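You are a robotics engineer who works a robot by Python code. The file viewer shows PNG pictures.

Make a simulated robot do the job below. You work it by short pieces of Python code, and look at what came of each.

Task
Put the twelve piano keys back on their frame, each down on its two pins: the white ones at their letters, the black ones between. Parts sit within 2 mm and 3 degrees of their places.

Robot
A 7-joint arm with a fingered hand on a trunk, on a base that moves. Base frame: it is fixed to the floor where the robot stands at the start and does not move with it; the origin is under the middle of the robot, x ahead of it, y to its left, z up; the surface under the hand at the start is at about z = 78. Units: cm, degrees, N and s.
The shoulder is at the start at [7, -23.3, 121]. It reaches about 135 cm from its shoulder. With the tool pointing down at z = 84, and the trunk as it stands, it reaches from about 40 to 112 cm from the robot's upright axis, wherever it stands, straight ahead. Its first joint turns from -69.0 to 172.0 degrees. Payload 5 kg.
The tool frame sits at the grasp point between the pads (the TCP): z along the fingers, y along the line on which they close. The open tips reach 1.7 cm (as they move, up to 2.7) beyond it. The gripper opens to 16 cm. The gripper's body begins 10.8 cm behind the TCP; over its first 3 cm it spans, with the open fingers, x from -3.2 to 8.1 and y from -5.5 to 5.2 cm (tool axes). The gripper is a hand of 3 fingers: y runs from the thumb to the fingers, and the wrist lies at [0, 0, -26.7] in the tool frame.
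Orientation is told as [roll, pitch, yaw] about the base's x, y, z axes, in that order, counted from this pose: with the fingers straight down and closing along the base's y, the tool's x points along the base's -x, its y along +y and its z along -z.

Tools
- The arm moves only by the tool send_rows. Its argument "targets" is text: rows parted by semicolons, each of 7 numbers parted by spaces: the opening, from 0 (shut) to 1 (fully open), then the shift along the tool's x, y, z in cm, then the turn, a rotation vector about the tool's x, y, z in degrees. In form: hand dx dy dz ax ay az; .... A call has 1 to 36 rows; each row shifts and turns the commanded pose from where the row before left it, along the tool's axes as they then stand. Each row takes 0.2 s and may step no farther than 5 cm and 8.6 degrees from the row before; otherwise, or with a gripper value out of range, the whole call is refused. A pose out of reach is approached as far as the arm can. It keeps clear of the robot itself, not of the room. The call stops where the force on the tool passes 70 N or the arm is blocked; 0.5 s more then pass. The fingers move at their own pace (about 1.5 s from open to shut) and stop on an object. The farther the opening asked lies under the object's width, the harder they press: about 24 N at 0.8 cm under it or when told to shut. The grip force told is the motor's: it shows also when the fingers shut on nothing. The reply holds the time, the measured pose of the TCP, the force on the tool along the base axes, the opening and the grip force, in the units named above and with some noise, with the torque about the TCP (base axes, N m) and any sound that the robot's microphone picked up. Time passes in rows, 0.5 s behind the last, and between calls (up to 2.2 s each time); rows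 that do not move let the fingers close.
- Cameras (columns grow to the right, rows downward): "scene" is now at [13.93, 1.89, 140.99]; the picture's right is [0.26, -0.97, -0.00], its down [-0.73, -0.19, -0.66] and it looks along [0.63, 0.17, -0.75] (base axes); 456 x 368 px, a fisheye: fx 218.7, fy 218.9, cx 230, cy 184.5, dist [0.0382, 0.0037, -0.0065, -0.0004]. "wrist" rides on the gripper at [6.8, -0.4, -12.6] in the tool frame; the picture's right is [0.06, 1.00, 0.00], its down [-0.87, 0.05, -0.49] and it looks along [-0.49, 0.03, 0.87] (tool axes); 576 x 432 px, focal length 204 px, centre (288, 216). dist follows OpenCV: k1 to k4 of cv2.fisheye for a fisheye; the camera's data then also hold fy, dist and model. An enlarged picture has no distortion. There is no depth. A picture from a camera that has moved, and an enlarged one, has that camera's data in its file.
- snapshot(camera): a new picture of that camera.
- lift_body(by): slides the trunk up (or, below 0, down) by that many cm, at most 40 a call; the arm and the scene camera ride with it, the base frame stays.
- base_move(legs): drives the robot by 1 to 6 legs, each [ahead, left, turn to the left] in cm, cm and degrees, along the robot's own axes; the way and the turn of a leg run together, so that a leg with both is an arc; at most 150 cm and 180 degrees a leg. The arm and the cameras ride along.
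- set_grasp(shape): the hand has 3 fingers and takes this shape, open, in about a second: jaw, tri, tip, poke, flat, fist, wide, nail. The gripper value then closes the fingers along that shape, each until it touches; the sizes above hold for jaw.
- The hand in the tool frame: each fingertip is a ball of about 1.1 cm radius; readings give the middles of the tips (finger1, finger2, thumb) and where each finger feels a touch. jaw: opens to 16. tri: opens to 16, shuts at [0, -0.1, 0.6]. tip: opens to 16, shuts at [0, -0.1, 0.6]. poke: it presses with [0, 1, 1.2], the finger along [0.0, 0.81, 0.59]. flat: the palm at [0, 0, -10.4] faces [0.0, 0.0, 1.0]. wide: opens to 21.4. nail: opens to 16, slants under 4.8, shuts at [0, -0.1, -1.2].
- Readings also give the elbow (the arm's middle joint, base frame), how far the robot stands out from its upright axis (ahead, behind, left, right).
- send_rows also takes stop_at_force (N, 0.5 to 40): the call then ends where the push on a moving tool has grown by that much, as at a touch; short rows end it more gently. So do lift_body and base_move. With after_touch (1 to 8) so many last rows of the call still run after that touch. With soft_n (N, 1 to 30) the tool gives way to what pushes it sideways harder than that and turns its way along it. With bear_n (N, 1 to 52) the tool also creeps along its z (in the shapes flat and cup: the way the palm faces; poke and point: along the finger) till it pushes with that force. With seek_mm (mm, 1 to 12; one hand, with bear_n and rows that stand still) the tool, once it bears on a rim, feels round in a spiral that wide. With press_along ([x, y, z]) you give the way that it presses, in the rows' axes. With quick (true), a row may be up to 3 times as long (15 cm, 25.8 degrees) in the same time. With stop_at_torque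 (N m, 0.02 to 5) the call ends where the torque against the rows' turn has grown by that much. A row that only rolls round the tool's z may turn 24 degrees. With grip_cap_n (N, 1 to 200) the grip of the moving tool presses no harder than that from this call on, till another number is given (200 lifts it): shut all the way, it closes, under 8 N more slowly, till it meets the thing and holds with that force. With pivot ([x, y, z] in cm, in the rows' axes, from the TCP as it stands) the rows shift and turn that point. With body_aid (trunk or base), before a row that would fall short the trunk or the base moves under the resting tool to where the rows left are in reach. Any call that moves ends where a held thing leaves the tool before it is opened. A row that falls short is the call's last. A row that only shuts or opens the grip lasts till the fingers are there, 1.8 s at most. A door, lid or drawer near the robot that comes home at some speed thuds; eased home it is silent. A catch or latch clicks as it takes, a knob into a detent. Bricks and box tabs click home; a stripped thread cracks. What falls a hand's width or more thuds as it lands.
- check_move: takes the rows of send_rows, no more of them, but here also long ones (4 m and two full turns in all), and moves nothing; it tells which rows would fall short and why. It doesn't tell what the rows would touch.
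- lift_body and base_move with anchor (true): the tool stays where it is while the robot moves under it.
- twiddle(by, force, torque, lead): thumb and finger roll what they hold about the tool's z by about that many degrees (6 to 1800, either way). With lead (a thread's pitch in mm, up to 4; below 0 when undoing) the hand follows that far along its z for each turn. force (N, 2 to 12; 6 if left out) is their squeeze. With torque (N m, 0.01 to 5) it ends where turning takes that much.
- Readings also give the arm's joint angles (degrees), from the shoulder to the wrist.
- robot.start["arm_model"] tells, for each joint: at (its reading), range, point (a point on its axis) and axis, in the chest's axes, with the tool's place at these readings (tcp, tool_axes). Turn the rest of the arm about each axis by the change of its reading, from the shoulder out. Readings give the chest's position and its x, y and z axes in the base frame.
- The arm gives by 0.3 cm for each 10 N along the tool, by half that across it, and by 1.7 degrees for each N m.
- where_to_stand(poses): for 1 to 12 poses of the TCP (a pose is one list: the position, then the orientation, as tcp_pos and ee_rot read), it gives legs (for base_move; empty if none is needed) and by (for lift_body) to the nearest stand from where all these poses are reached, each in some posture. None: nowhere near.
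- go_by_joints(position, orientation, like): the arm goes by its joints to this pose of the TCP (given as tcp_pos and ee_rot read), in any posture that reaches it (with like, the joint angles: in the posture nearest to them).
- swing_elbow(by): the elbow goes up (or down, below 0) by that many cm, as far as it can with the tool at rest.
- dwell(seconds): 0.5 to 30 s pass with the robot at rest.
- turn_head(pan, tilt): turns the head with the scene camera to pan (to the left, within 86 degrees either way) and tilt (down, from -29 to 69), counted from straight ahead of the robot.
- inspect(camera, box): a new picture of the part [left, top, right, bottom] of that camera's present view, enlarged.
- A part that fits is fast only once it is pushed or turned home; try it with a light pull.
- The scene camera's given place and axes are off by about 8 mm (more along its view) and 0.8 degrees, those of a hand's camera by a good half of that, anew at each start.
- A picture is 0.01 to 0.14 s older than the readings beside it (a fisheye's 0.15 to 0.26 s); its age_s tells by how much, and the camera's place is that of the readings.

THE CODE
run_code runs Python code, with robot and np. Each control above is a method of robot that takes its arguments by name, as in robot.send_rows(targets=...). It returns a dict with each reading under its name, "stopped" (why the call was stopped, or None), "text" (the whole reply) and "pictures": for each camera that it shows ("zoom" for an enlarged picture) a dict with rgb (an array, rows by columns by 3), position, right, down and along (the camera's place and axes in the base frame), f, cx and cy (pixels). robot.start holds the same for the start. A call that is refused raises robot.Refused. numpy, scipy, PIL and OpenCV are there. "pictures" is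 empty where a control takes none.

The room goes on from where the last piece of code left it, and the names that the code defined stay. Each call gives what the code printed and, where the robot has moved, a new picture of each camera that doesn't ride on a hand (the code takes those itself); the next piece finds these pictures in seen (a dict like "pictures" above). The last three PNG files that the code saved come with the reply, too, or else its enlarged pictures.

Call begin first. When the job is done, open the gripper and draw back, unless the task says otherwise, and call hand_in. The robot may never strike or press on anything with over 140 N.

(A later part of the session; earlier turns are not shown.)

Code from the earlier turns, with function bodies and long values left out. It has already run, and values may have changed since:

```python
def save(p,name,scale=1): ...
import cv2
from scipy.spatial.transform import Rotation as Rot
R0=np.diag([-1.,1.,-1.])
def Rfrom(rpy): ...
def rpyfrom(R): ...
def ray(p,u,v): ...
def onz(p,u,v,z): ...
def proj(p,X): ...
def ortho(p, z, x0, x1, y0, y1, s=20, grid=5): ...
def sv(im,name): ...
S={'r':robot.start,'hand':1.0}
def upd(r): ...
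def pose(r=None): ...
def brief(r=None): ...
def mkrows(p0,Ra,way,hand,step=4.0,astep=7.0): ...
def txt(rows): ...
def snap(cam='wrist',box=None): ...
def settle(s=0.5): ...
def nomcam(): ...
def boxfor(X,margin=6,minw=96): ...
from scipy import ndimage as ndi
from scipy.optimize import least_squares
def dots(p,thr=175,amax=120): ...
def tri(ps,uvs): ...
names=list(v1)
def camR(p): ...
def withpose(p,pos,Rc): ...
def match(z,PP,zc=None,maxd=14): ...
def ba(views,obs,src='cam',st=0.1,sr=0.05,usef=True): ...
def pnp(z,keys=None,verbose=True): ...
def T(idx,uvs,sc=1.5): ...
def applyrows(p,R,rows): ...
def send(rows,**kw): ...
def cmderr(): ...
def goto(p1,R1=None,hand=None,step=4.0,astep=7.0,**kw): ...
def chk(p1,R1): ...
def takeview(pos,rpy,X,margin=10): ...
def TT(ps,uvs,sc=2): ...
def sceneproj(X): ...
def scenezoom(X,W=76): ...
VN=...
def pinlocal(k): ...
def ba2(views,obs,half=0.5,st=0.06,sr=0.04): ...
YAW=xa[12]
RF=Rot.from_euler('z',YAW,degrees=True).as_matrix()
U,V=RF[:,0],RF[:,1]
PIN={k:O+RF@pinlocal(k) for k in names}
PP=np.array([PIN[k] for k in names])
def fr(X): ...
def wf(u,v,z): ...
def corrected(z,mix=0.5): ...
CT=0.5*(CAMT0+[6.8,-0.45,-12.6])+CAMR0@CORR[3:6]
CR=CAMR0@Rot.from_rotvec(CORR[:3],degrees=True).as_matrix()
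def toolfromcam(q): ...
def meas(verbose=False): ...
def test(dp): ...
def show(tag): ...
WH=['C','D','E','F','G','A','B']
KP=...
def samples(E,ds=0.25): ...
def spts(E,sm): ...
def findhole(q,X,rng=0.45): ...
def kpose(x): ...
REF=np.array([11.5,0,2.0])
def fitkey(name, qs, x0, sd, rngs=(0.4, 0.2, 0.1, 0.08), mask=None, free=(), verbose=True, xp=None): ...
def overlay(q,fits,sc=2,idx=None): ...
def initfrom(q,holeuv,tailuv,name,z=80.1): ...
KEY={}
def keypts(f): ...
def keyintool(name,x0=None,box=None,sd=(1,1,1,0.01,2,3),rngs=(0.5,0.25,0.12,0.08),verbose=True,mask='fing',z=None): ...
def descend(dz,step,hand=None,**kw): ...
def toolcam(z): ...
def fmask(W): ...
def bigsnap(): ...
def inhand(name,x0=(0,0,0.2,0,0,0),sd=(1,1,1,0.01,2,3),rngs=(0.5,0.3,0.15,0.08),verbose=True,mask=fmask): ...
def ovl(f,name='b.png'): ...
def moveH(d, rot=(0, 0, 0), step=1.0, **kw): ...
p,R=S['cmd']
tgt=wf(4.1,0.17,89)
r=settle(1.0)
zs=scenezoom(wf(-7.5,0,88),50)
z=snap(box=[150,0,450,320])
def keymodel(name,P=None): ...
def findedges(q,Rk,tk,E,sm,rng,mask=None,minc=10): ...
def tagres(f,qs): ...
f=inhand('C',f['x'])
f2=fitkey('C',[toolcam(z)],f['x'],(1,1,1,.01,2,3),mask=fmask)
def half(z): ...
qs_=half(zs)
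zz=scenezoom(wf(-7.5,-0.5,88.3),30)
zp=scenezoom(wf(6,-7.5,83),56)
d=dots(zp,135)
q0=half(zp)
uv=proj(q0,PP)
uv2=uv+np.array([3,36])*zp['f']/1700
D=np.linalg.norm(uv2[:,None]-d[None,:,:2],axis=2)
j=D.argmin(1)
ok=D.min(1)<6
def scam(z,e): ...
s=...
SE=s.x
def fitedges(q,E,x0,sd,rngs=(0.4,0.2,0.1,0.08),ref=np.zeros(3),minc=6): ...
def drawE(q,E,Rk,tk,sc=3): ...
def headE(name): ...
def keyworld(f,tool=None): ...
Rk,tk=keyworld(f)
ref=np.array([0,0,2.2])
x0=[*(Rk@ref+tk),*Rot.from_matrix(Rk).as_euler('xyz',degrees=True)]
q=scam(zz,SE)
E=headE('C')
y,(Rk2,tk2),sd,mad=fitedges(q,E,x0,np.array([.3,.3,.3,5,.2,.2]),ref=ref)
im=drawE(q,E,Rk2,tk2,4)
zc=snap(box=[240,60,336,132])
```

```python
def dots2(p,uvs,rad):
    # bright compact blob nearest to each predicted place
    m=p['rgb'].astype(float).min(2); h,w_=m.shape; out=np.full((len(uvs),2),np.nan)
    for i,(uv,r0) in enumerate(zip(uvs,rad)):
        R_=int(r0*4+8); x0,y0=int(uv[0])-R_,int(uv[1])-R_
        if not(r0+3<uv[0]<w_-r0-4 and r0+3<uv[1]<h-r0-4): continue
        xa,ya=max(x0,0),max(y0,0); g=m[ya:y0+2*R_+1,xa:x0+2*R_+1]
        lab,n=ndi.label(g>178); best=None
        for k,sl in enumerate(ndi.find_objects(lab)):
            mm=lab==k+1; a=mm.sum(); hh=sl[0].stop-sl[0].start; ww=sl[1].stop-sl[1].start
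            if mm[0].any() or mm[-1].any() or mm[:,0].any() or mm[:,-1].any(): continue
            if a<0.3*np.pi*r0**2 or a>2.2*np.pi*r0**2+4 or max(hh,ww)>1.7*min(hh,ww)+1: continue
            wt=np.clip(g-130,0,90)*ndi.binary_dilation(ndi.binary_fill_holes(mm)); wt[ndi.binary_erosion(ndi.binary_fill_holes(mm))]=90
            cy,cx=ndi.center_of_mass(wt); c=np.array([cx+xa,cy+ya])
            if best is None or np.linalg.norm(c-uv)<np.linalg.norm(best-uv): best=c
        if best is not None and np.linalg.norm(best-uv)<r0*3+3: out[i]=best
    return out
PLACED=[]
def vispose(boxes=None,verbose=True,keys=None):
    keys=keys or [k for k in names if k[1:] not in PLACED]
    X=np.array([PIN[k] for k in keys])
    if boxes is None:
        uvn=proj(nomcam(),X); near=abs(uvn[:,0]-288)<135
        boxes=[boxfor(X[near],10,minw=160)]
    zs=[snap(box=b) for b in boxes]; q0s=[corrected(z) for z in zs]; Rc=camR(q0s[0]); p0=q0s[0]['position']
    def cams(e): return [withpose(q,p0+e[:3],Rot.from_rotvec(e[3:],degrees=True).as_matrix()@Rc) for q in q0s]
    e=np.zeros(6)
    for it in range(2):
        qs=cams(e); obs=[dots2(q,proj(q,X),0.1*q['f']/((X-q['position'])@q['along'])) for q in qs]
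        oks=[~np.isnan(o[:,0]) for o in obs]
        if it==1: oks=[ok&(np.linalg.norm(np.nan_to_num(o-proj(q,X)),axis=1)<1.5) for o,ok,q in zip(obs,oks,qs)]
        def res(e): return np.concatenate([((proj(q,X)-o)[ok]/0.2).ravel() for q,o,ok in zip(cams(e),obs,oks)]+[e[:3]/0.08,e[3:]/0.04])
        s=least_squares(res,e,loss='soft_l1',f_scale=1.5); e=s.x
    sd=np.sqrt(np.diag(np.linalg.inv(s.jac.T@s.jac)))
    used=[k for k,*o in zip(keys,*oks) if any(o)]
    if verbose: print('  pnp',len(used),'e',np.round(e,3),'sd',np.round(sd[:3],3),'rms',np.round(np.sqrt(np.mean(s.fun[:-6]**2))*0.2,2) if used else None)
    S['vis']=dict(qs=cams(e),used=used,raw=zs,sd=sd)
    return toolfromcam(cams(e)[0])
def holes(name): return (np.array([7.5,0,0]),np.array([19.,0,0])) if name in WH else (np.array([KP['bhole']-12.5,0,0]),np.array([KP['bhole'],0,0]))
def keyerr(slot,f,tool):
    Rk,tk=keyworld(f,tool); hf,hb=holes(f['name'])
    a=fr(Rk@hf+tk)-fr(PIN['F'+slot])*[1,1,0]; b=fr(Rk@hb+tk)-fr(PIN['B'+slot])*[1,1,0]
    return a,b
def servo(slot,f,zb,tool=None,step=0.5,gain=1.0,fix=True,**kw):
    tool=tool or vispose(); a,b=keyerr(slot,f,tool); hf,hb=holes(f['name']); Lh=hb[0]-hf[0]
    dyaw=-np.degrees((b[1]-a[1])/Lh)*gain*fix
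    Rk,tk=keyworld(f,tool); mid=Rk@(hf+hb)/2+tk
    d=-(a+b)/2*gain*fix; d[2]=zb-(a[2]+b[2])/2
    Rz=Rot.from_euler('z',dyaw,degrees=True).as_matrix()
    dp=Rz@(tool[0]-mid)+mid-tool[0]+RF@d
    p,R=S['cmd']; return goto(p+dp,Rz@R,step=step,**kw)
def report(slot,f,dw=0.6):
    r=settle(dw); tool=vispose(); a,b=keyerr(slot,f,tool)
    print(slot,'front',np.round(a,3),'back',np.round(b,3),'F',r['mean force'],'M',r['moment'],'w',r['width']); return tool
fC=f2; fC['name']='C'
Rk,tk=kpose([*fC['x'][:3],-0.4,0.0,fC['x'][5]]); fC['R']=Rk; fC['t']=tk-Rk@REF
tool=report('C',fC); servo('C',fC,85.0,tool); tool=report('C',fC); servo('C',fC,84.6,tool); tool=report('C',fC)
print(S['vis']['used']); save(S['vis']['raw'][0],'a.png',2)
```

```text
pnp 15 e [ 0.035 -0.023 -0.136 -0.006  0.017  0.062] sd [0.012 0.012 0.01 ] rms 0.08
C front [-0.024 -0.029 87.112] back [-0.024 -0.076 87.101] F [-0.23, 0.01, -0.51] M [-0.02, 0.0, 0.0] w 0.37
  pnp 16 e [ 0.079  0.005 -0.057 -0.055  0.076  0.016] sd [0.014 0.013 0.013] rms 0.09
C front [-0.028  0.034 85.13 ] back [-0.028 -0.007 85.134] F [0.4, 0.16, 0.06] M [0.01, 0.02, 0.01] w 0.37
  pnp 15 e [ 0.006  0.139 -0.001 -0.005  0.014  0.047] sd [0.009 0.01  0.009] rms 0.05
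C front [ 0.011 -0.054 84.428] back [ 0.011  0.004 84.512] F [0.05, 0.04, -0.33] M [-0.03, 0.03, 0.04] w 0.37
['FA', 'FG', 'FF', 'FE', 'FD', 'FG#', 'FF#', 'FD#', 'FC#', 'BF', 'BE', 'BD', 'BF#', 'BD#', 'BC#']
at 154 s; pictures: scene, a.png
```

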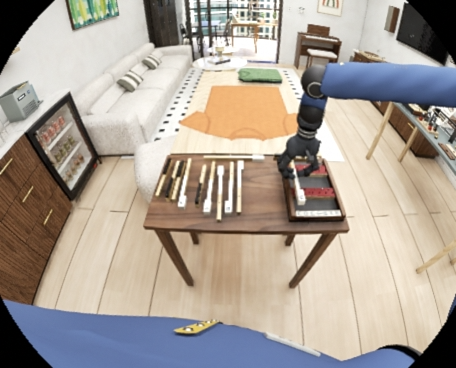

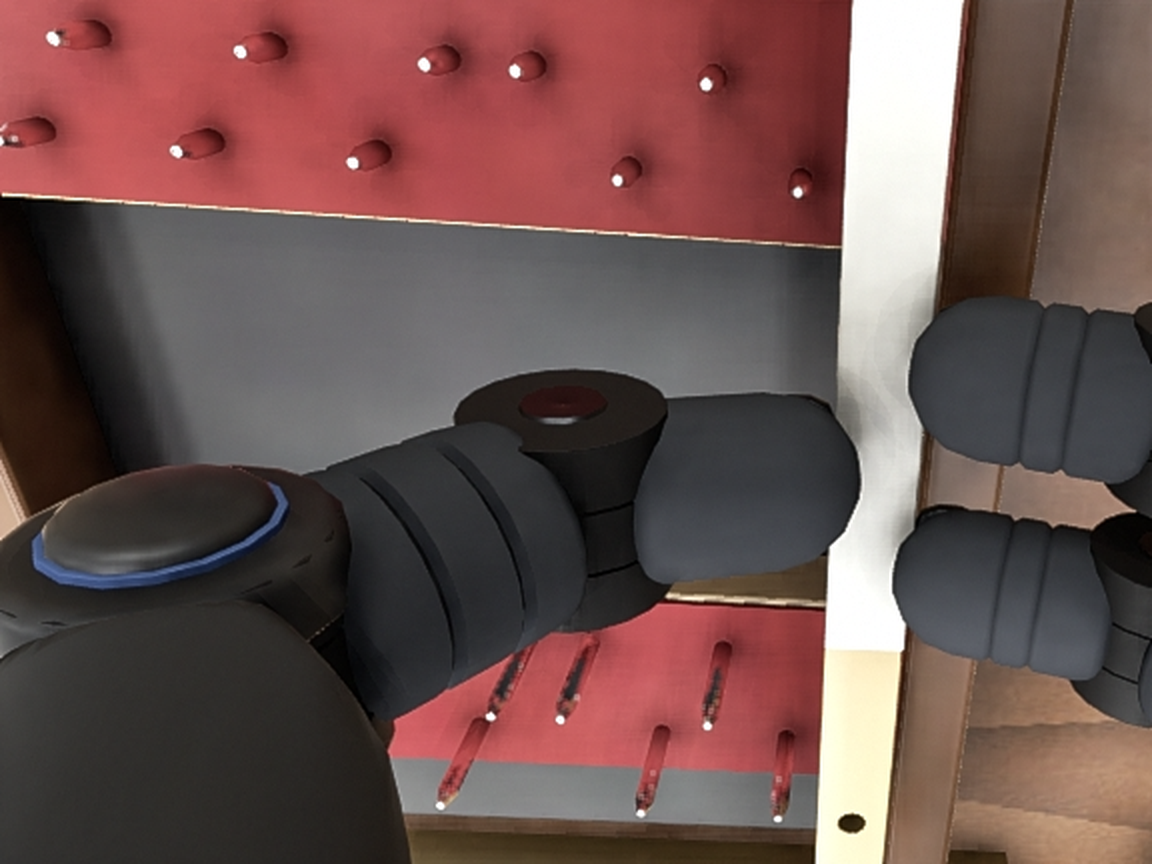

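```python
def slip(f):
    z3=snap(box=[208,215,368,335]); q=toolcam(z3); E,hole=keymodel(f['name']); X=f['R']@hole+f['t']
    h=findhole(q,X,rng=0.8)
    if h is None: print('  hole not found'); S['slipim']=z3; return None
    d=h-proj(q,X); S['slipim']=z3
    s=q['f']/((X-q['position'])@q['along']); print('  hole moved (cm in picture)',np.round(d/s,3)); return d/s
slip(fC)
servo('C',fC,83.8,tool,step=0.1); tool=report('C',fC); slip(fC)
servo('C',fC,83.0,tool,step=0.1); tool=report('C',fC); slip(fC)
save(S['slipim'],'b.png',1.5)
```

```text
hole moved (cm in picture) [ 0.004 -0.009]
  pnp 14 e [ 0.068  0.037  0.012  0.002  0.002 -0.031] sd [0.009 0.01  0.009] rms 0.08
C front [ 0.064 -0.005 83.81 ] back [ 0.063 -0.047 83.89 ] F [0.19, 0.0, -0.68] M [-0.01, 0.0, 0.0] w 0.37
  hole moved (cm in picture) [ 0.004 -0.009]
  pnp 14 e [-0.051  0.052  0.046 -0.021  0.032  0.017] sd [0.009 0.01  0.01 ] rms 0.1
C front [ 0.004  0.022 83.009] back [ 0.003 -0.02  83.086] F [-0.31, 0.12, -0.17] M [0.04, -0.03, 0.01] w 0.38
  hole moved (cm in picture) [-0.002  0.022]
at 159 s; pictures: scene, b.png
```

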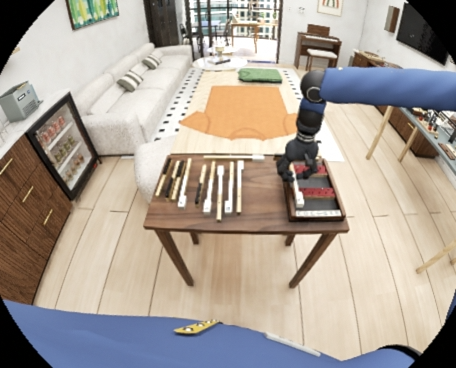

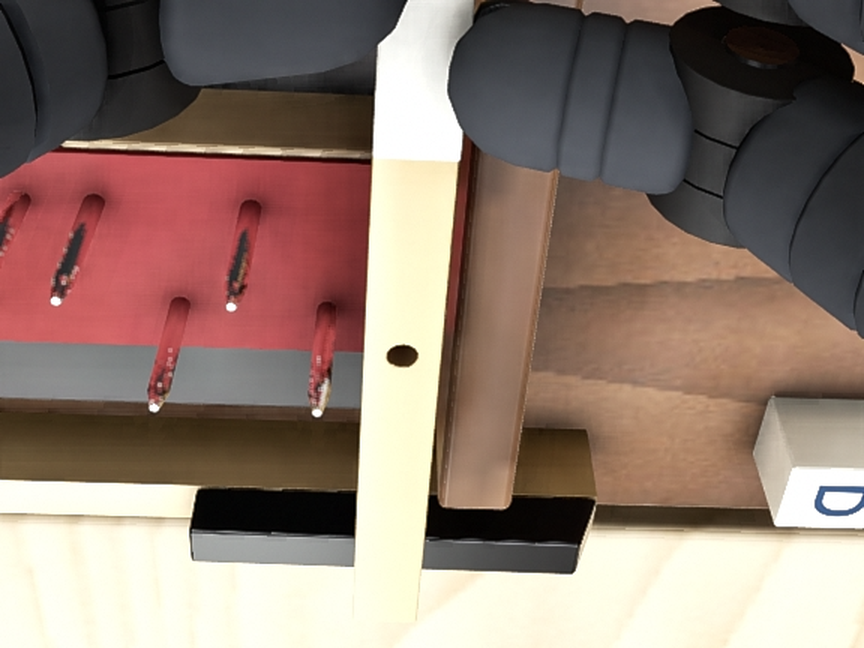

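```python
servo('C',fC,82.35,tool,step=0.1,stop_at_force=2.5); tool=report('C',fC); slip(fC)
f=inhand('C',fC['x'])
servo('C',fC,81.9,tool,step=0.1,stop_at_force=2.5); tool=report('C',fC); slip(fC)
f=inhand('C',fC['x']); ovl(f)
zs=scenezoom(wf(2,-2,83),60); save(zs,'a.png',2)
```

```text
pnp 13 e [ 0.025 -0.007 -0.056  0.009  0.001  0.033] sd [0.008 0.01  0.009] rms 0.1
C front [-0.017 -0.053 82.256] back [-0.017 -0.    82.325] F [-0.04, 0.29, -0.49] M [0.01, 0.0, -0.01] w 0.38
  hole moved (cm in picture) [-0.023  0.033]
C [-0.165 -0.166  0.337 -0.    -0.464 -0.142] {} n [49, 76] mad [0.13, 0.11] hole [[0.2, -0.0]] bias [-0.02 -0.1 ]
  pnp 13 e [ 0.101 -0.031  0.061 -0.029  0.014  0.069] sd [0.008 0.01  0.009] rms 0.07
C front [-0.038  0.006 81.906] back [-0.038  0.054 81.984] F [1.46, 0.56, -0.01] M [0.01, 0.0, -0.04] w 0.39
  hole moved (cm in picture) [0.02  0.056]
C [-0.161 -0.124  0.338 -0.    -0.64  -0.209] {} n [48, 68] mad [0.11, 0.18] hole [[-0.2, -0.0]] bias [-0.12 -0.14]
at 163 s; pictures: scene, b.png, a.png
```

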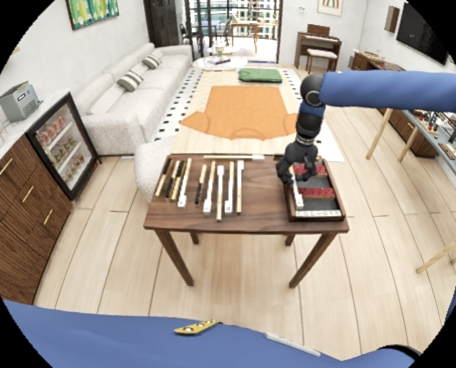

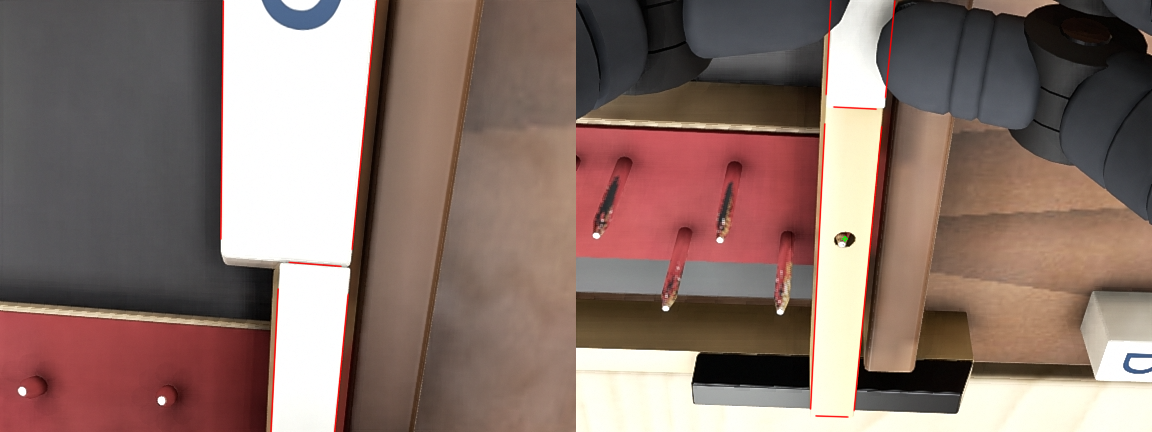

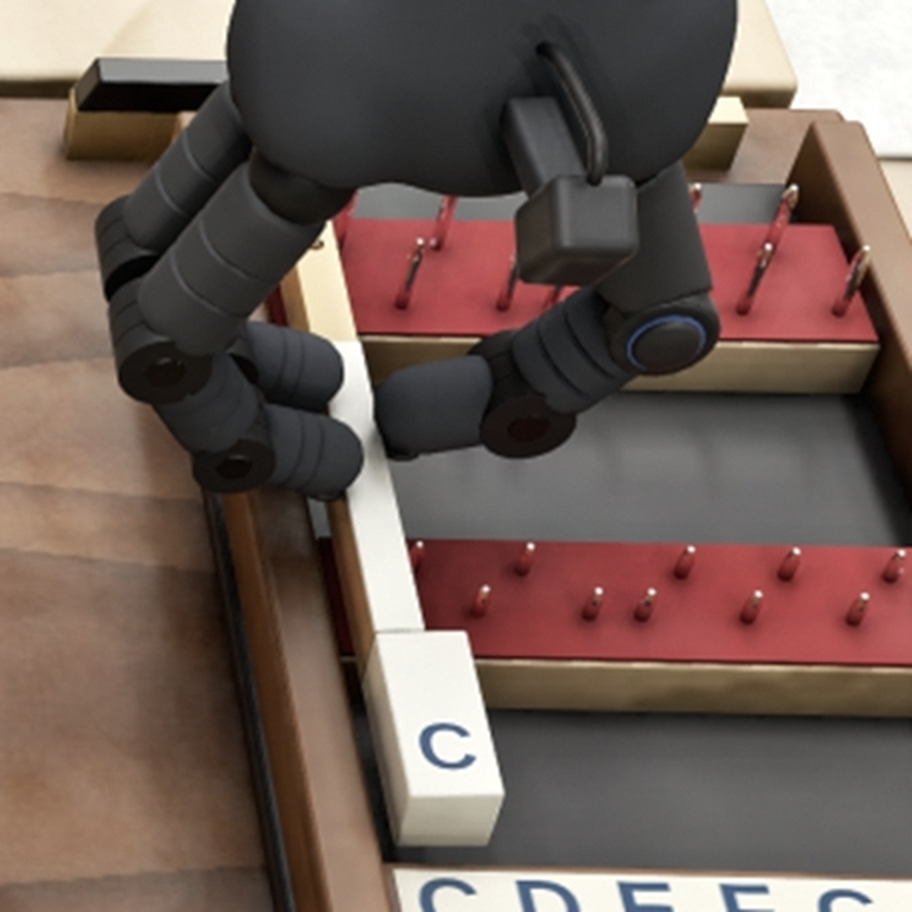

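```python
r=send([[0.10,0,0,0,0,0,0]]*3); brief()
moveH([0,0,3],step=0.5); r=send([[0.4,0,0,0,0,0,0]]*2); settle()
PLACED.append('C')
def seatx(slot,zb=81.68):
    b='#' in slot; u0=(14.0-KP['bhole']) if b else -7.5
    c=wf(u0+REF[0],VN[slot],zb+2.0); return np.array([*c,0,0,YAW])
def worldcam(z,tool):
    p,R=tool; q=withpose(z,p+R@CT,R@CR); q['cx']=z['cx']-0.5; q['cy']=z['cy']-0.5; return q
def seatfit(slot,tool=None,name=None):
    tool=tool or vispose(); name=name or (slot if slot in WH else 'K'); x0=seatx(slot); Rk,t=kpose(x0); f0=dict(name=name,R=Rk,t=t-Rk@REF)
    z=snap(box=boxfor(keypts(f0),4)); q=worldcam(z,tool)
    f=fitkey(name,[q],x0,[.3,.3,.5,0.01,1.5,1],rngs=(0.25,0.15,0.08),verbose=False); f['q']=q
    hf,hb=holes(name); a=fr(f['R']@hf+f['t'])-fr(PIN['F'+slot])*[1,1,0]; b=fr(f['R']@hb+f['t'])-fr(PIN['B'+slot])*[1,1,0]
    print('seat',slot,'front',np.round(a,2),'back',np.round(b,2),tagres(f,[q])); return f
f=seatfit('C'); sv(overlay(f['q'],[f]),'a.png')
zs=scenezoom(wf(2,-2,83),60); save(zs,'b.png',2)
z=snap(box=boxfor([PIN['BC'],PIN['BD#']],8)); save(z,'c.png',1.5)
```

```text
t 164.5 pos [71.72, -6.37, 83.55] rot [0.5, -0.4, 13.2] F [-0.4, -0.2, -0.8] M [0.0, 0.01, 0.01] w 1.61 g 0.1 stop None
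  pnp 18 e [ 0.108  0.003 -0.018 -0.051  0.065  0.025] sd [0.012 0.013 0.012] rms 0.26
seat C front [-0.03  0.01 81.76] back [-0.03  0.03 81.72] {'wood': (80, 0.23, 0.14), 'iv': (74, 0.2, 0.14), 'head': (29, 0.18, 0.1), 'seam': (7, 0.16, 0.21), 'tail': (7, 0.01, 0.1), 'ivend': (6, 0.08, 0.19)}
at 168 s; pictures: scene, a.png, b.png, c.png
```

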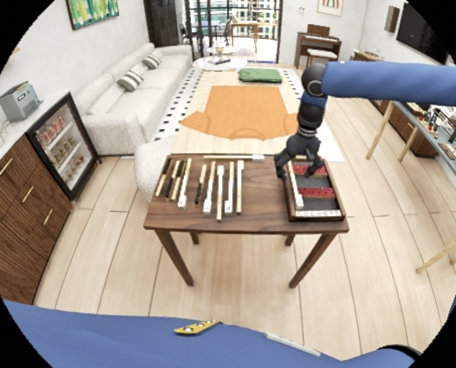

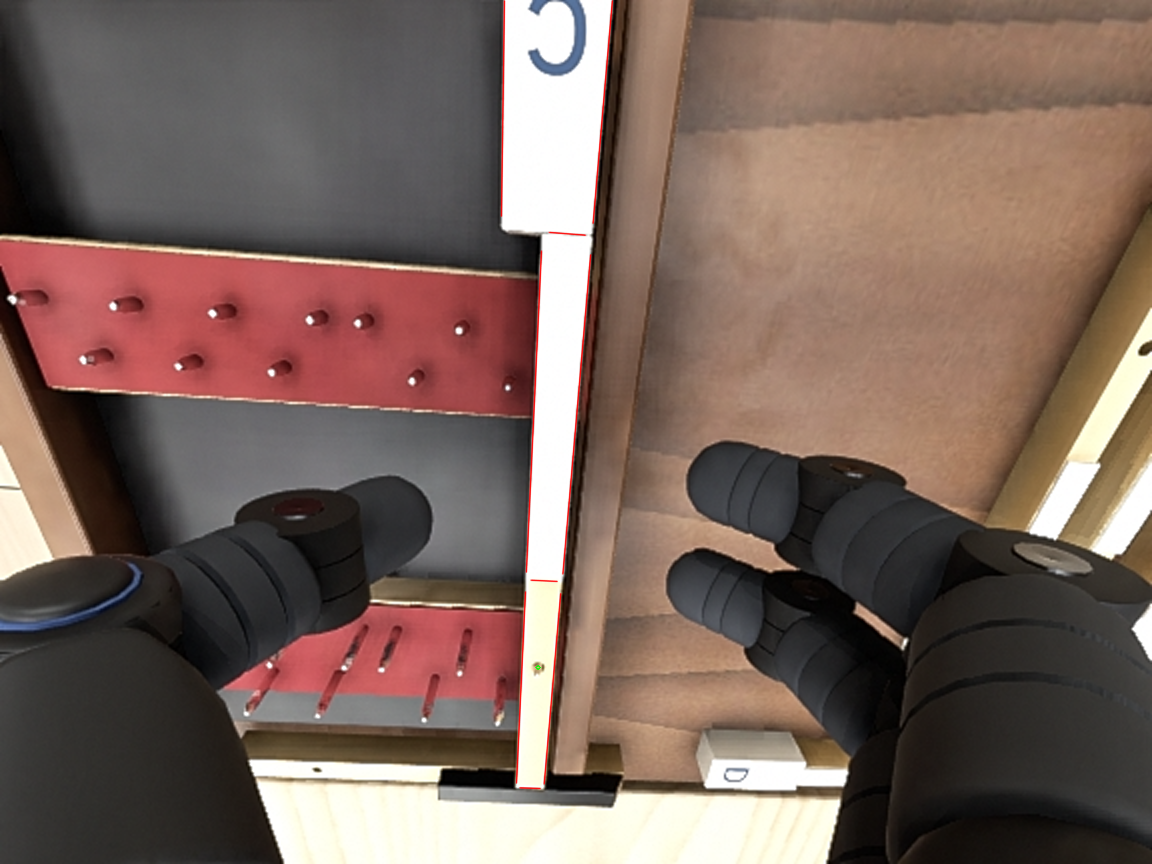

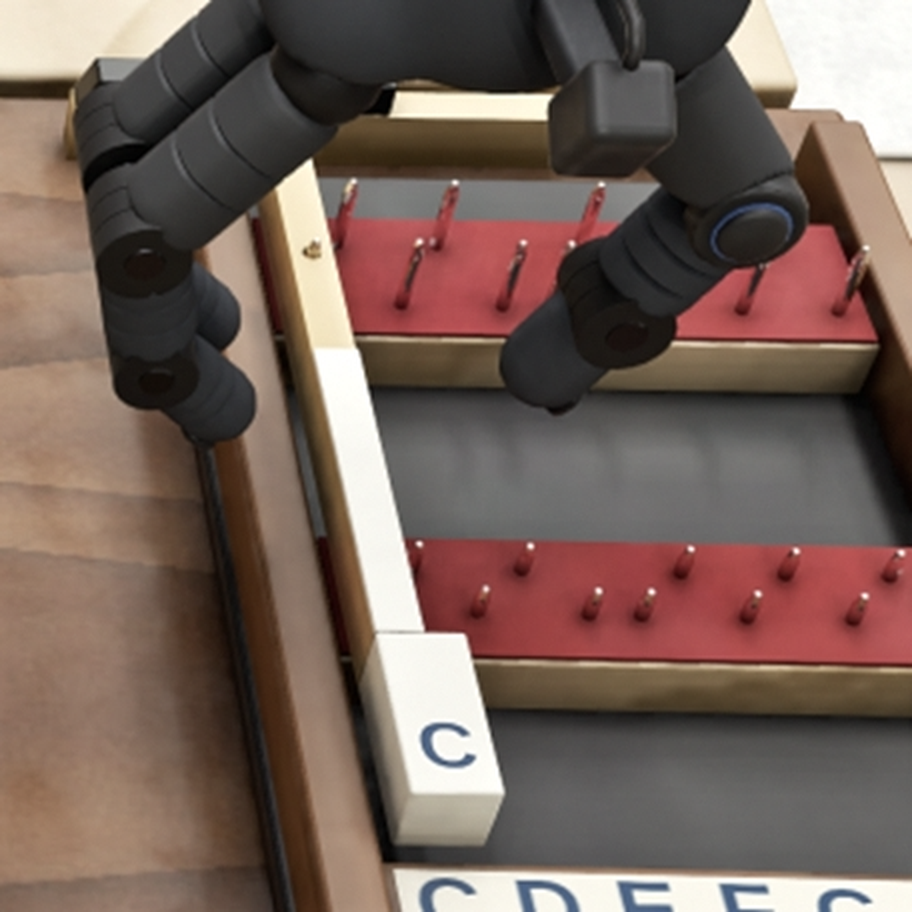

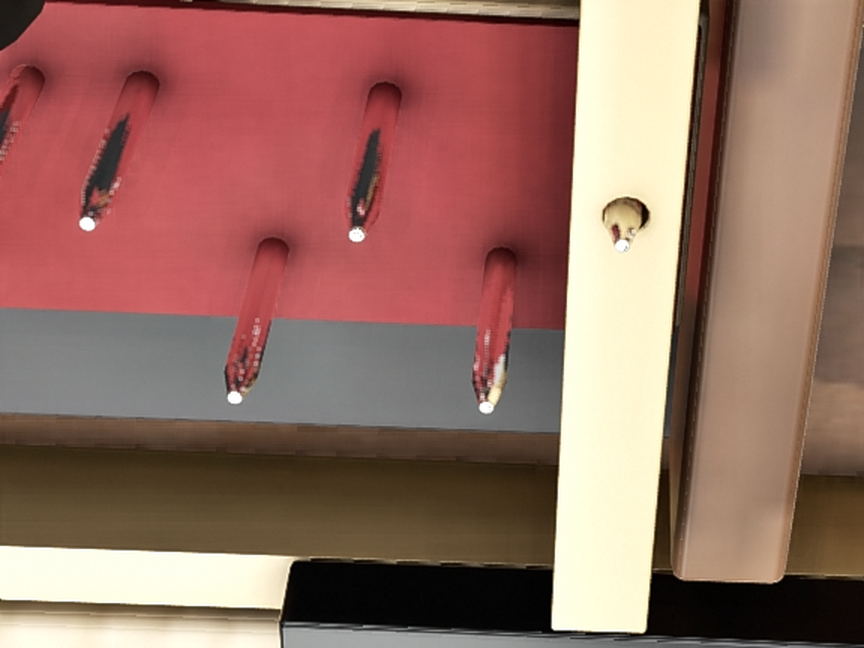

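```python
r=send([[0.2,0,0,0,0,0,0]]); r=send([[0.0,0,0,0,0,0,0]]*2,grip_cap_n=6)
goto(wf(4.5,0.15,84.3),Rfrom([0,0,YAW]),step=1.0)
r=descend(1.2,0.05,stop_at_force=4.0); r=settle(); brief(); print(r['mean force'])
tool=vispose(); print(fr(tool[0]))
moveH([0,0,3],step=0.5); r=send([[0.3,0,0,0,0,0,0]]*2); settle()
f=seatfit('C')
```

```text
STOP stopped in row 16: the force on the tool changed by as much as was asked; the commanded pose now lies on the row's line, as far along as the tool got
t 176.9 pos [72.27, -6.36, 83.6] rot [0.2, -0.3, 12.8] F [0.0, -0.1, 1.3] M [-0.02, -0.01, 0.0] w 0.0 g 5.7 stop None
[0.39, 0.18, 1.96]
  pnp 14 e [ 0.035 -0.025 -0.057  0.009  0.062  0.028] sd [0.009 0.008 0.01 ] rms 0.11
[ 4.57660109  0.16611272 83.49604829]
  pnp 18 e [ 0.055  0.009 -0.056 -0.042  0.09   0.038] sd [0.012 0.011 0.012] rms 0.08
seat C front [-0.03  0.01 81.71] back [-0.03  0.04 81.68] {'wood': (80, 0.19, 0.14), 'iv': (74, 0.16, 0.11), 'head': (26, 0.16, 0.1), 'seam': (7, 0.16, 0.18), 'tail': (7, 0.15, 0.07), 'ivend': (7, 0.18, 0.12)}
at 181 s; pictures: scene, 283_zoom.png, 287_zoom.png, 288_zoom.png
```

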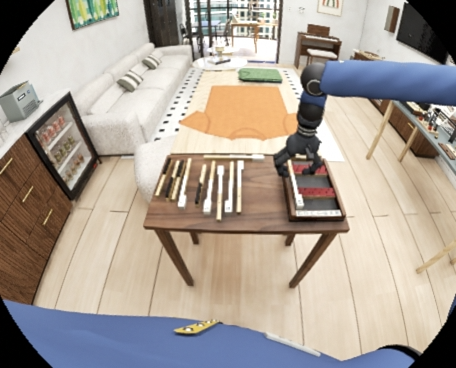

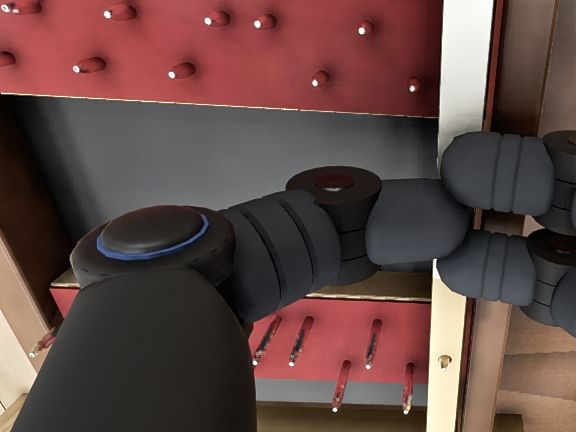

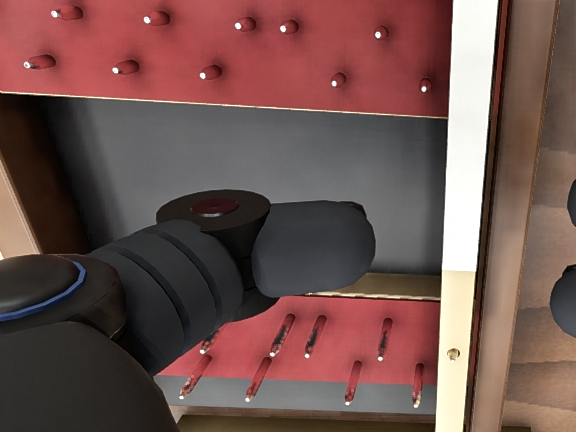

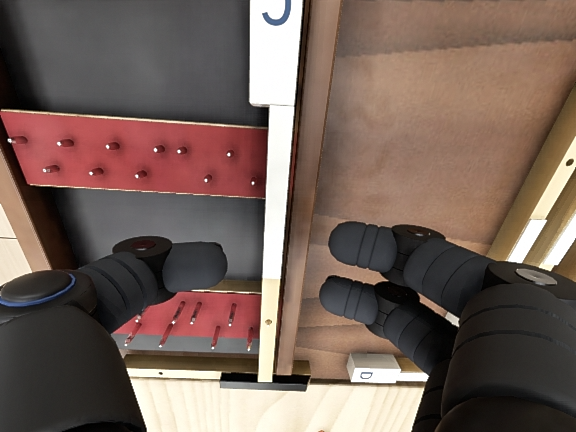

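```python
SEAT={'C':f}
YG=-0.165
def blank(): sv(np.zeros((8,8,3),np.uint8),'z.png')
def yawgoto(pos,yaw,step=3,astep=7,**kw):
    # turn the long way if need be: yaw is unwrapped, within -90..200
    p,R=S['cmd']; y0=rpyfrom(R)[2]
    if y0<-110: y0+=360
    n=int(max(1,np.ceil(abs(yaw-y0)/60))); way=[(p+(np.array(pos)-p)*(i+1)/n,Rfrom([0,0,y0+(yaw-y0)*(i+1)/n])) for i in range(n)]
    return send(mkrows(p,R,way,S['hand'],step,astep),**kw)
def unw(y): return y+360 if y<-110 else y
def zgrip(name): return 0.32 if name in WH else 0.32+0.2-(KP['ebz']-2.0)
def alignH(f,ug,dz,step=0.3,**kw):
    # bring key point (ug,0,2) to H (0,YG,zgrip-dz)
    P_=f['R']@np.array([ug,0,2.0])+f['t']; yaw=f['x'][5]
    d=P_-Rot.from_euler('z',yaw,degrees=True).as_matrix()@np.array([0,YG,zgrip(f['name'])-dz])
    moveH(d,[0,0,yaw],step=step,**kw); return settle()
def level():
    # take out the measured roll and pitch
    r=S['r']['ee_rot']; p,R=S['cmd']; e=Rot.from_euler('xyz',[-r[0],-r[1],0],degrees=True).as_matrix(); return e
def approach(name,ug,op=0.075):
    k=KEY[name]; G=k['R']@np.array([ug,0,2.0])+k['t']; yaw=unw(k['x'][5]); zg=zgrip(name)
    p,R=S['cmd']
    if p[2]<89: goto([p[0],p[1],89.5],step=2)
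    send([[0.2,0,0,0,0,0,0]])
    yawgoto([G[0],G[1],90],yaw); goto([G[0],G[1],80.1-zg+4.5],step=2); settle()
    z=snap(box=[140,0,440,300]); q=toolcam(z)
    p,R=toolfromcam(corrected(z)); RH=R@R0.T
    x0=[*(RH.T@(k['R']@REF+k['t']-p)),*Rot.from_matrix(RH.T@k['R']).as_euler('xyz',degrees=True)]
    f=fitkey(name,[q],x0,(.5,.5,.15,0.01,.3,2),rngs=(0.5,0.3,0.15,0.08)); sv(overlay(q,[f],1.5),'a.png')
    send([[op,0,0,0,0,0,0]])
    alignH(f,ug,0.9,step=1.0)
    f=inhand(name,(11.5-ug,YG,zg-0.9,0,0,0),sd=(.5,.5,.2,0.01,.5,2),rngs=(0.4,0.25,0.12,0.08))
    for i in range(3):
        r=alignH(f,ug,0,step=0.2,stop_at_force=3)
        f=inhand(name,(11.5-ug,YG,zg,0,0,0),sd=(.5,.5,.2,0.01,.5,2),rngs=(0.4,0.25,0.12,0.08))
        P_=f['R']@np.array([ug,0,2.0])+f['t']
        print('  grip point',np.round(P_-[0,YG,zg],3),'touch',r.get('touch'),'F',r['mean force'],'w',r['width'],r['ee_rot'])
        if abs(P_[1]-YG)<0.08 and abs(P_[2]-zg)<0.06: break
    ovl(f); return f
fE=approach('E',10.5)
SC=snap('scene'); zs=scenezoom(pose()[0],50); save(zs,'c.png',2)
```

```text
E [ 0.757 -0.198 -4.189 -0.013 -0.162 -0.019] {} n [218] mad [0.1] hole [[-0.0, -0.1]] bias [0.15]
E [ 0.877 -0.132 -0.572  0.    -0.021 -0.002] {} n [52, 94] mad [0.1, 0.08] hole [[-0.0, 0.0]] bias [ 0.07 -0.1 ]
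E [ 1.086 -0.226  0.284  0.     0.038  0.001] {} n [49, 86] mad [0.08, 0.08] hole [[-0.0, -0.0]] bias [ 0.02 -0.08]
  grip point [ 0.086 -0.061 -0.036] touch None F [-0.05, -0.14, 0.24] w 1.25 [-0.1, -0.1, -167.0]
at 196 s; pictures: scene, a.png, b.png, c.png
```

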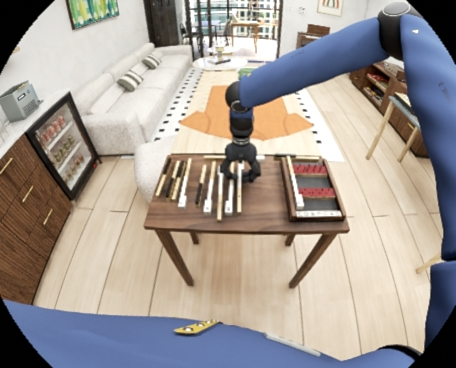

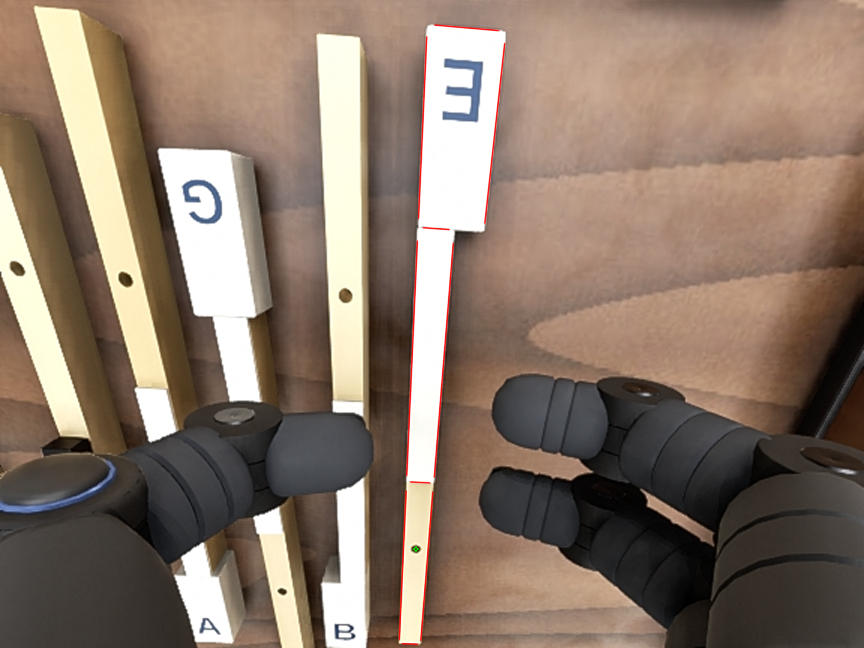

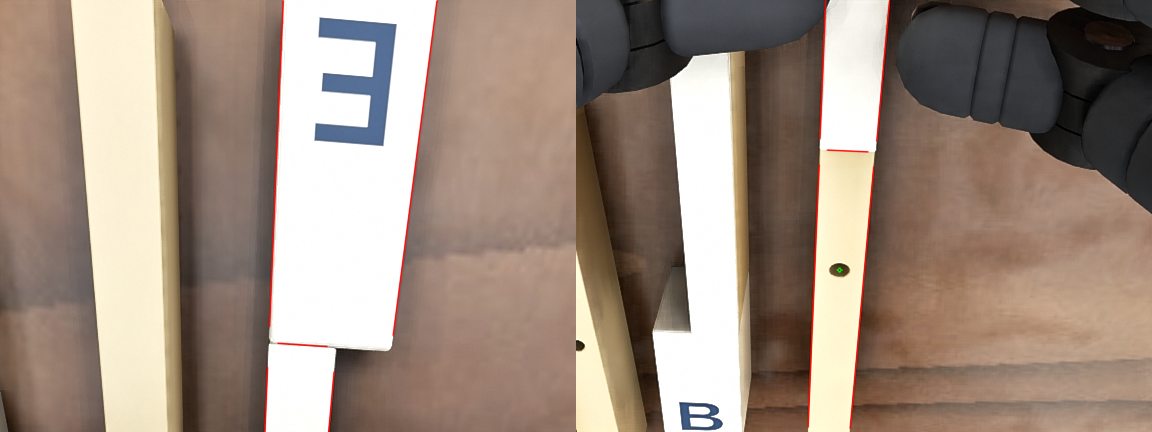

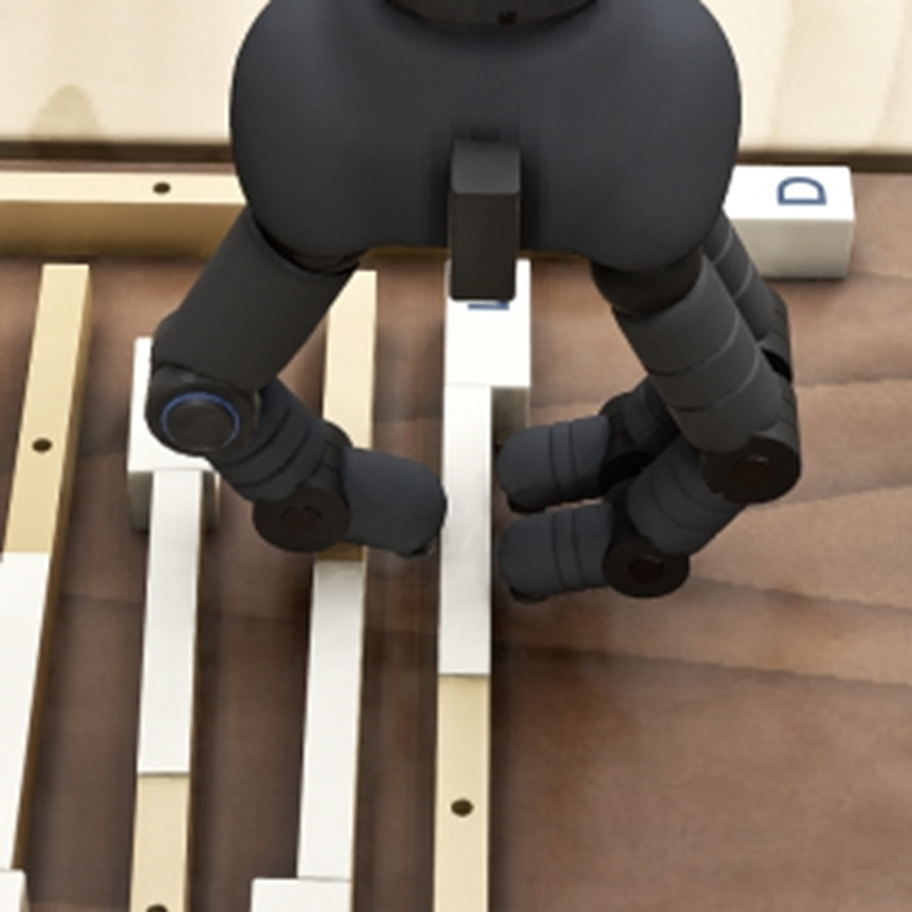

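```python
def grip(f,cap=6):
    name=f['name']
    r=send([[0.0,0,0,0,0,0,0]]*3,grip_cap_n=cap); print('closed w',r['width'],'g',r['grasp_force'],'touch',r.get('touch'),r['mean force'])
    assert len(r.get('touch') or [])==3 and all(t is not None for t in r['touch']), 'not three touches'
    moveH([0,0,0.7],step=0.15); r=settle(); 
    g=inhand(name,f['x'],sd=(.5,.5,.5,0.01,1.5,2),rngs=(0.4,0.25,0.12,0.08)); print('  lifted',r['width'],r['mean force'],tagres(g,g['qs']))
    ovl(g); assert abs(g['x'][2]-f['x'][2])<0.2, 'key slipped'
    return g
def carry(slot,f,zb=87.0):
    p,R=S['cmd']; goto([p[0],p[1],89.5],step=1.2)
    hf,hb=holes(f['name']); b=f['R']@hb+f['t']
    Ry=Rot.from_euler('z',YAW-f['x'][5],degrees=True).as_matrix()
    tgt=PIN['B'+slot]*[1,1,0]+[0,0,zb]-Ry@b
    yawgoto([tgt[0],tgt[1],max(tgt[2],89.5)],YAW-f['x'][5],step=2,astep=5)
    goto(tgt,step=1.0)
    tool=report(slot,f,1.0); slip(f); return tool
fE=grip(fE)
tool=carry('E',fE)
def rollcheck(f,tool):
    name=f['name']; Rk,tk=keyworld(f,tool); ref=np.array([0,0,2.2])
    global SC
    SC=snap('scene'); zz=scenezoom(Rk@np.array([2,0,1.])+tk,40); q=scam(zz,SE)
    x0=[*(Rk@ref+tk),*Rot.from_matrix(Rk).as_euler('xyz',degrees=True)]; E=headE(name) if name in WH else blackE()
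    y,(Rk2,tk2),sd,mad=fitedges(q,E,x0,np.array([.5,.5,.5,5,.2,.2]),ref=ref,rngs=(0.5,0.3,0.15,0.1,0.08)); print('roll check',np.round(y-x0,2),'roll',round(y[3],2),round(mad,2))
    im=drawE(q,E,Rk2,tk2,4); c=(proj(q,Rk2@np.array([2,0,1.])+tk2)*4).astype(int); sv(im[max(c[1]-350,0):c[1]+350,max(c[0]-350,0):c[0]+350],'c.png'); return y[3]
rollcheck(fE,tool); save(S['vis']['raw'][0],'a.png',1.5)
```

```text
closed w 0.52 g 5.8 touch [[1.32, 0.44, -0.15], [-1.59, 0.55, -0.25], [0.12, -0.71, -0.18]] [0.13, 0.31, 0.23]
E [ 1.085 -0.16   0.271 -0.     0.052  0.059] {} n [49, 87] mad [0.09, 0.09] hole [[-0.1, -0.1]] bias [ 0.08 -0.03]
  lifted 0.43 [-0.27, 0.06, -0.31] {'iv': (9, -0.23, 0.4), 'head': (33, 0.14, 0.12), 'seam': (7, 0.1, 0.15), 'wood': (80, -0.04, 0.15), 'ivend': (7, -0.25, 0.2)}
  pnp 19 e [ 0.16   0.022  0.019 -0.006  0.03   0.059] sd [0.011 0.013 0.009] rms 0.15
E front [-0.08  -0.139 86.929] back [-0.08  -0.116 86.891] F [-0.03, 0.0, -0.45] M [-0.02, 0.01, -0.02] w 0.4
  hole moved (cm in picture) [-0.038  0.125]
roll check [ 0.6  -0.18 -0.87  1.54 -1.69  0.26] roll 1.55 0.07
at 211 s; pictures: scene, b.png, c.png, a.png
```

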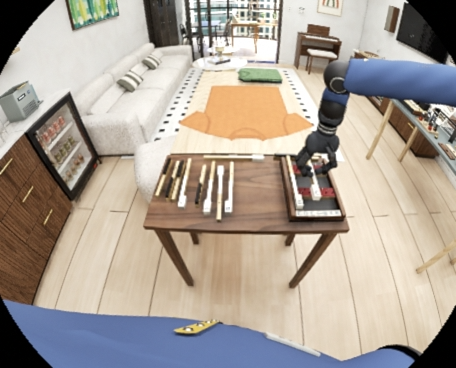

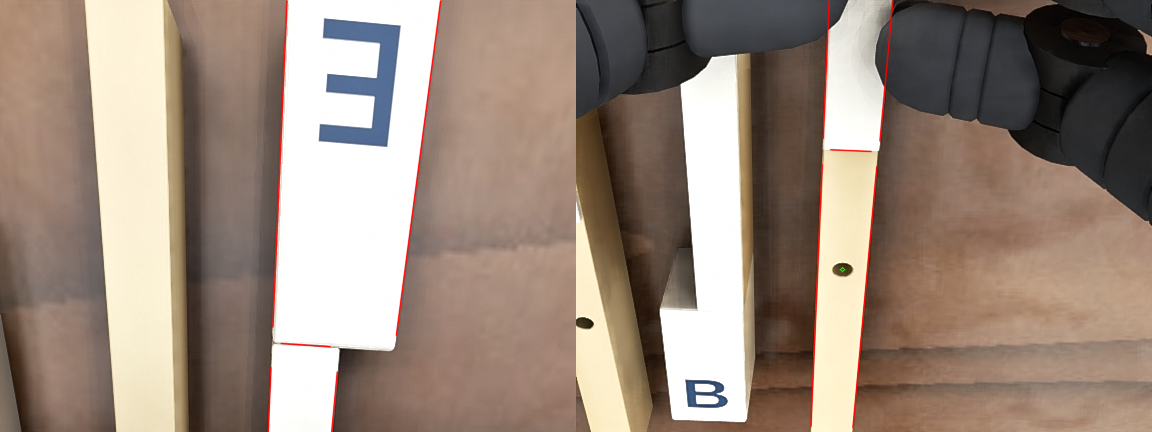

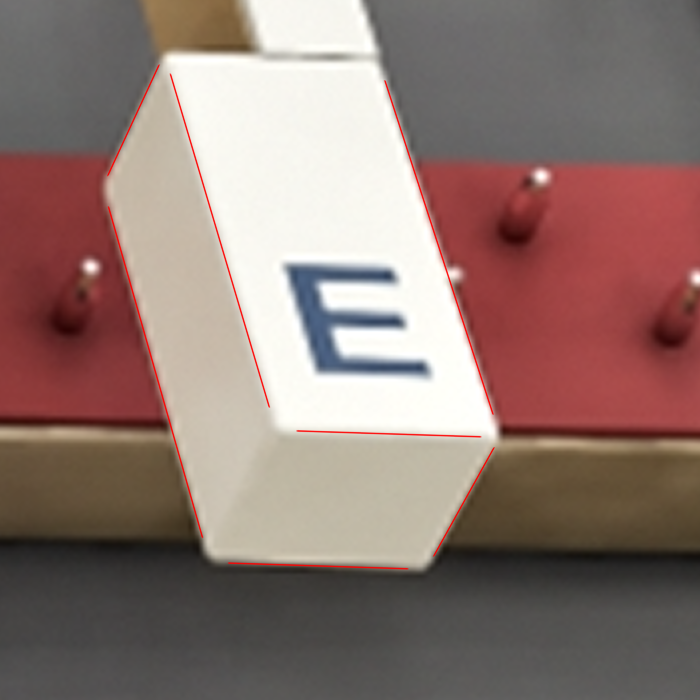

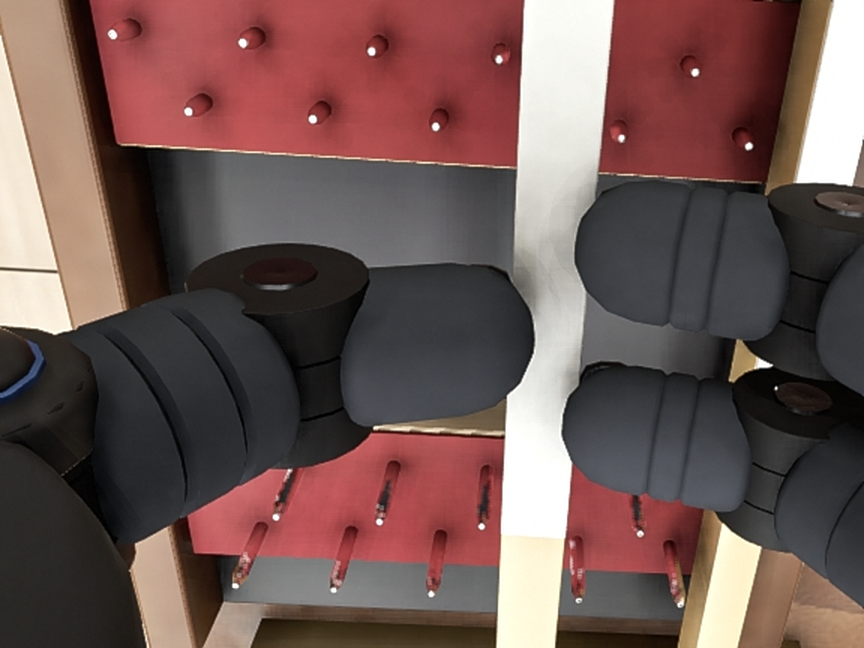

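```python
def refit(f,roll=None,verbose=True):
    x=f['x'].copy()
    if roll is not None: x[3]=roll
    g=inhand(f['name'],x,sd=(.3,.3,.3,0.001,2,1),rngs=(0.3,0.2,0.12,0.08),verbose=verbose)
    if verbose: print('   ',tagres(g,g['qs']))
    return g
def servo(slot,f,zb,tool=None,step=0.5,gain=1.0,lev=True,**kw):
    tool=tool or vispose(); a,b=keyerr(slot,f,tool); hf,hb=holes(f['name'])
    Rk,tk=keyworld(f,tool); mid=Rk@(hf+hb)/2+tk
    rv=RF.T@Rot.from_matrix(RF@Rk.T).as_rotvec()
    if not lev: rv[:2]=0
    Rz=Rot.from_rotvec(RF@rv*gain).as_matrix()
    d=-(a+b)/2*gain; d[2]=zb-(a[2]+b[2])/2
    dp=Rz@(tool[0]-mid)+mid-tool[0]+RF@d
    p,R=S['cmd']; return goto(p+dp,Rz@R,step=step,**kw)
def toolroll(tool): return Rot.from_matrix(RF.T@tool[1]@R0.T).as_euler('xyz',degrees=True)[0]
print(toolroll(tool))
fE=refit(fE,1.55-toolroll(tool)); ovl(fE)
servo('E',fE,85.0,tool); tool=report('E',fE); slip(fE); rollcheck(fE,tool)
```

```text
0.003777159696081746
E [ 1.095 -0.181  0.295  1.546 -0.901 -0.021] {} n [49, 82] mad [0.09, 0.56] hole [[0.1, 0.0]] bias [-0.09 -0.8 ]
    {'iv': (9, -0.22, 0.08), 'head': (33, -0.11, 0.86), 'seam': (7, -0.07, 0.12), 'wood': (75, -1.09, 0.59), 'ivend': (7, -0.75, 0.11)}
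  pnp 20 e [ 0.09   0.107 -0.041 -0.031  0.002  0.026] sd [0.008 0.012 0.008] rms 0.1
E front [-0.048  0.126 85.159] back [-0.048  0.136 85.183] F [0.04, 0.03, -0.13] M [-0.01, -0.01, -0.01] w 0.4
  hole moved (cm in picture) [-0.003 -0.004]
roll check [ 0.53 -0.15 -0.65  0.04 -0.63  0.31] roll 0.24 0.05
at 214 s; pictures: scene, b.png, c.png
```

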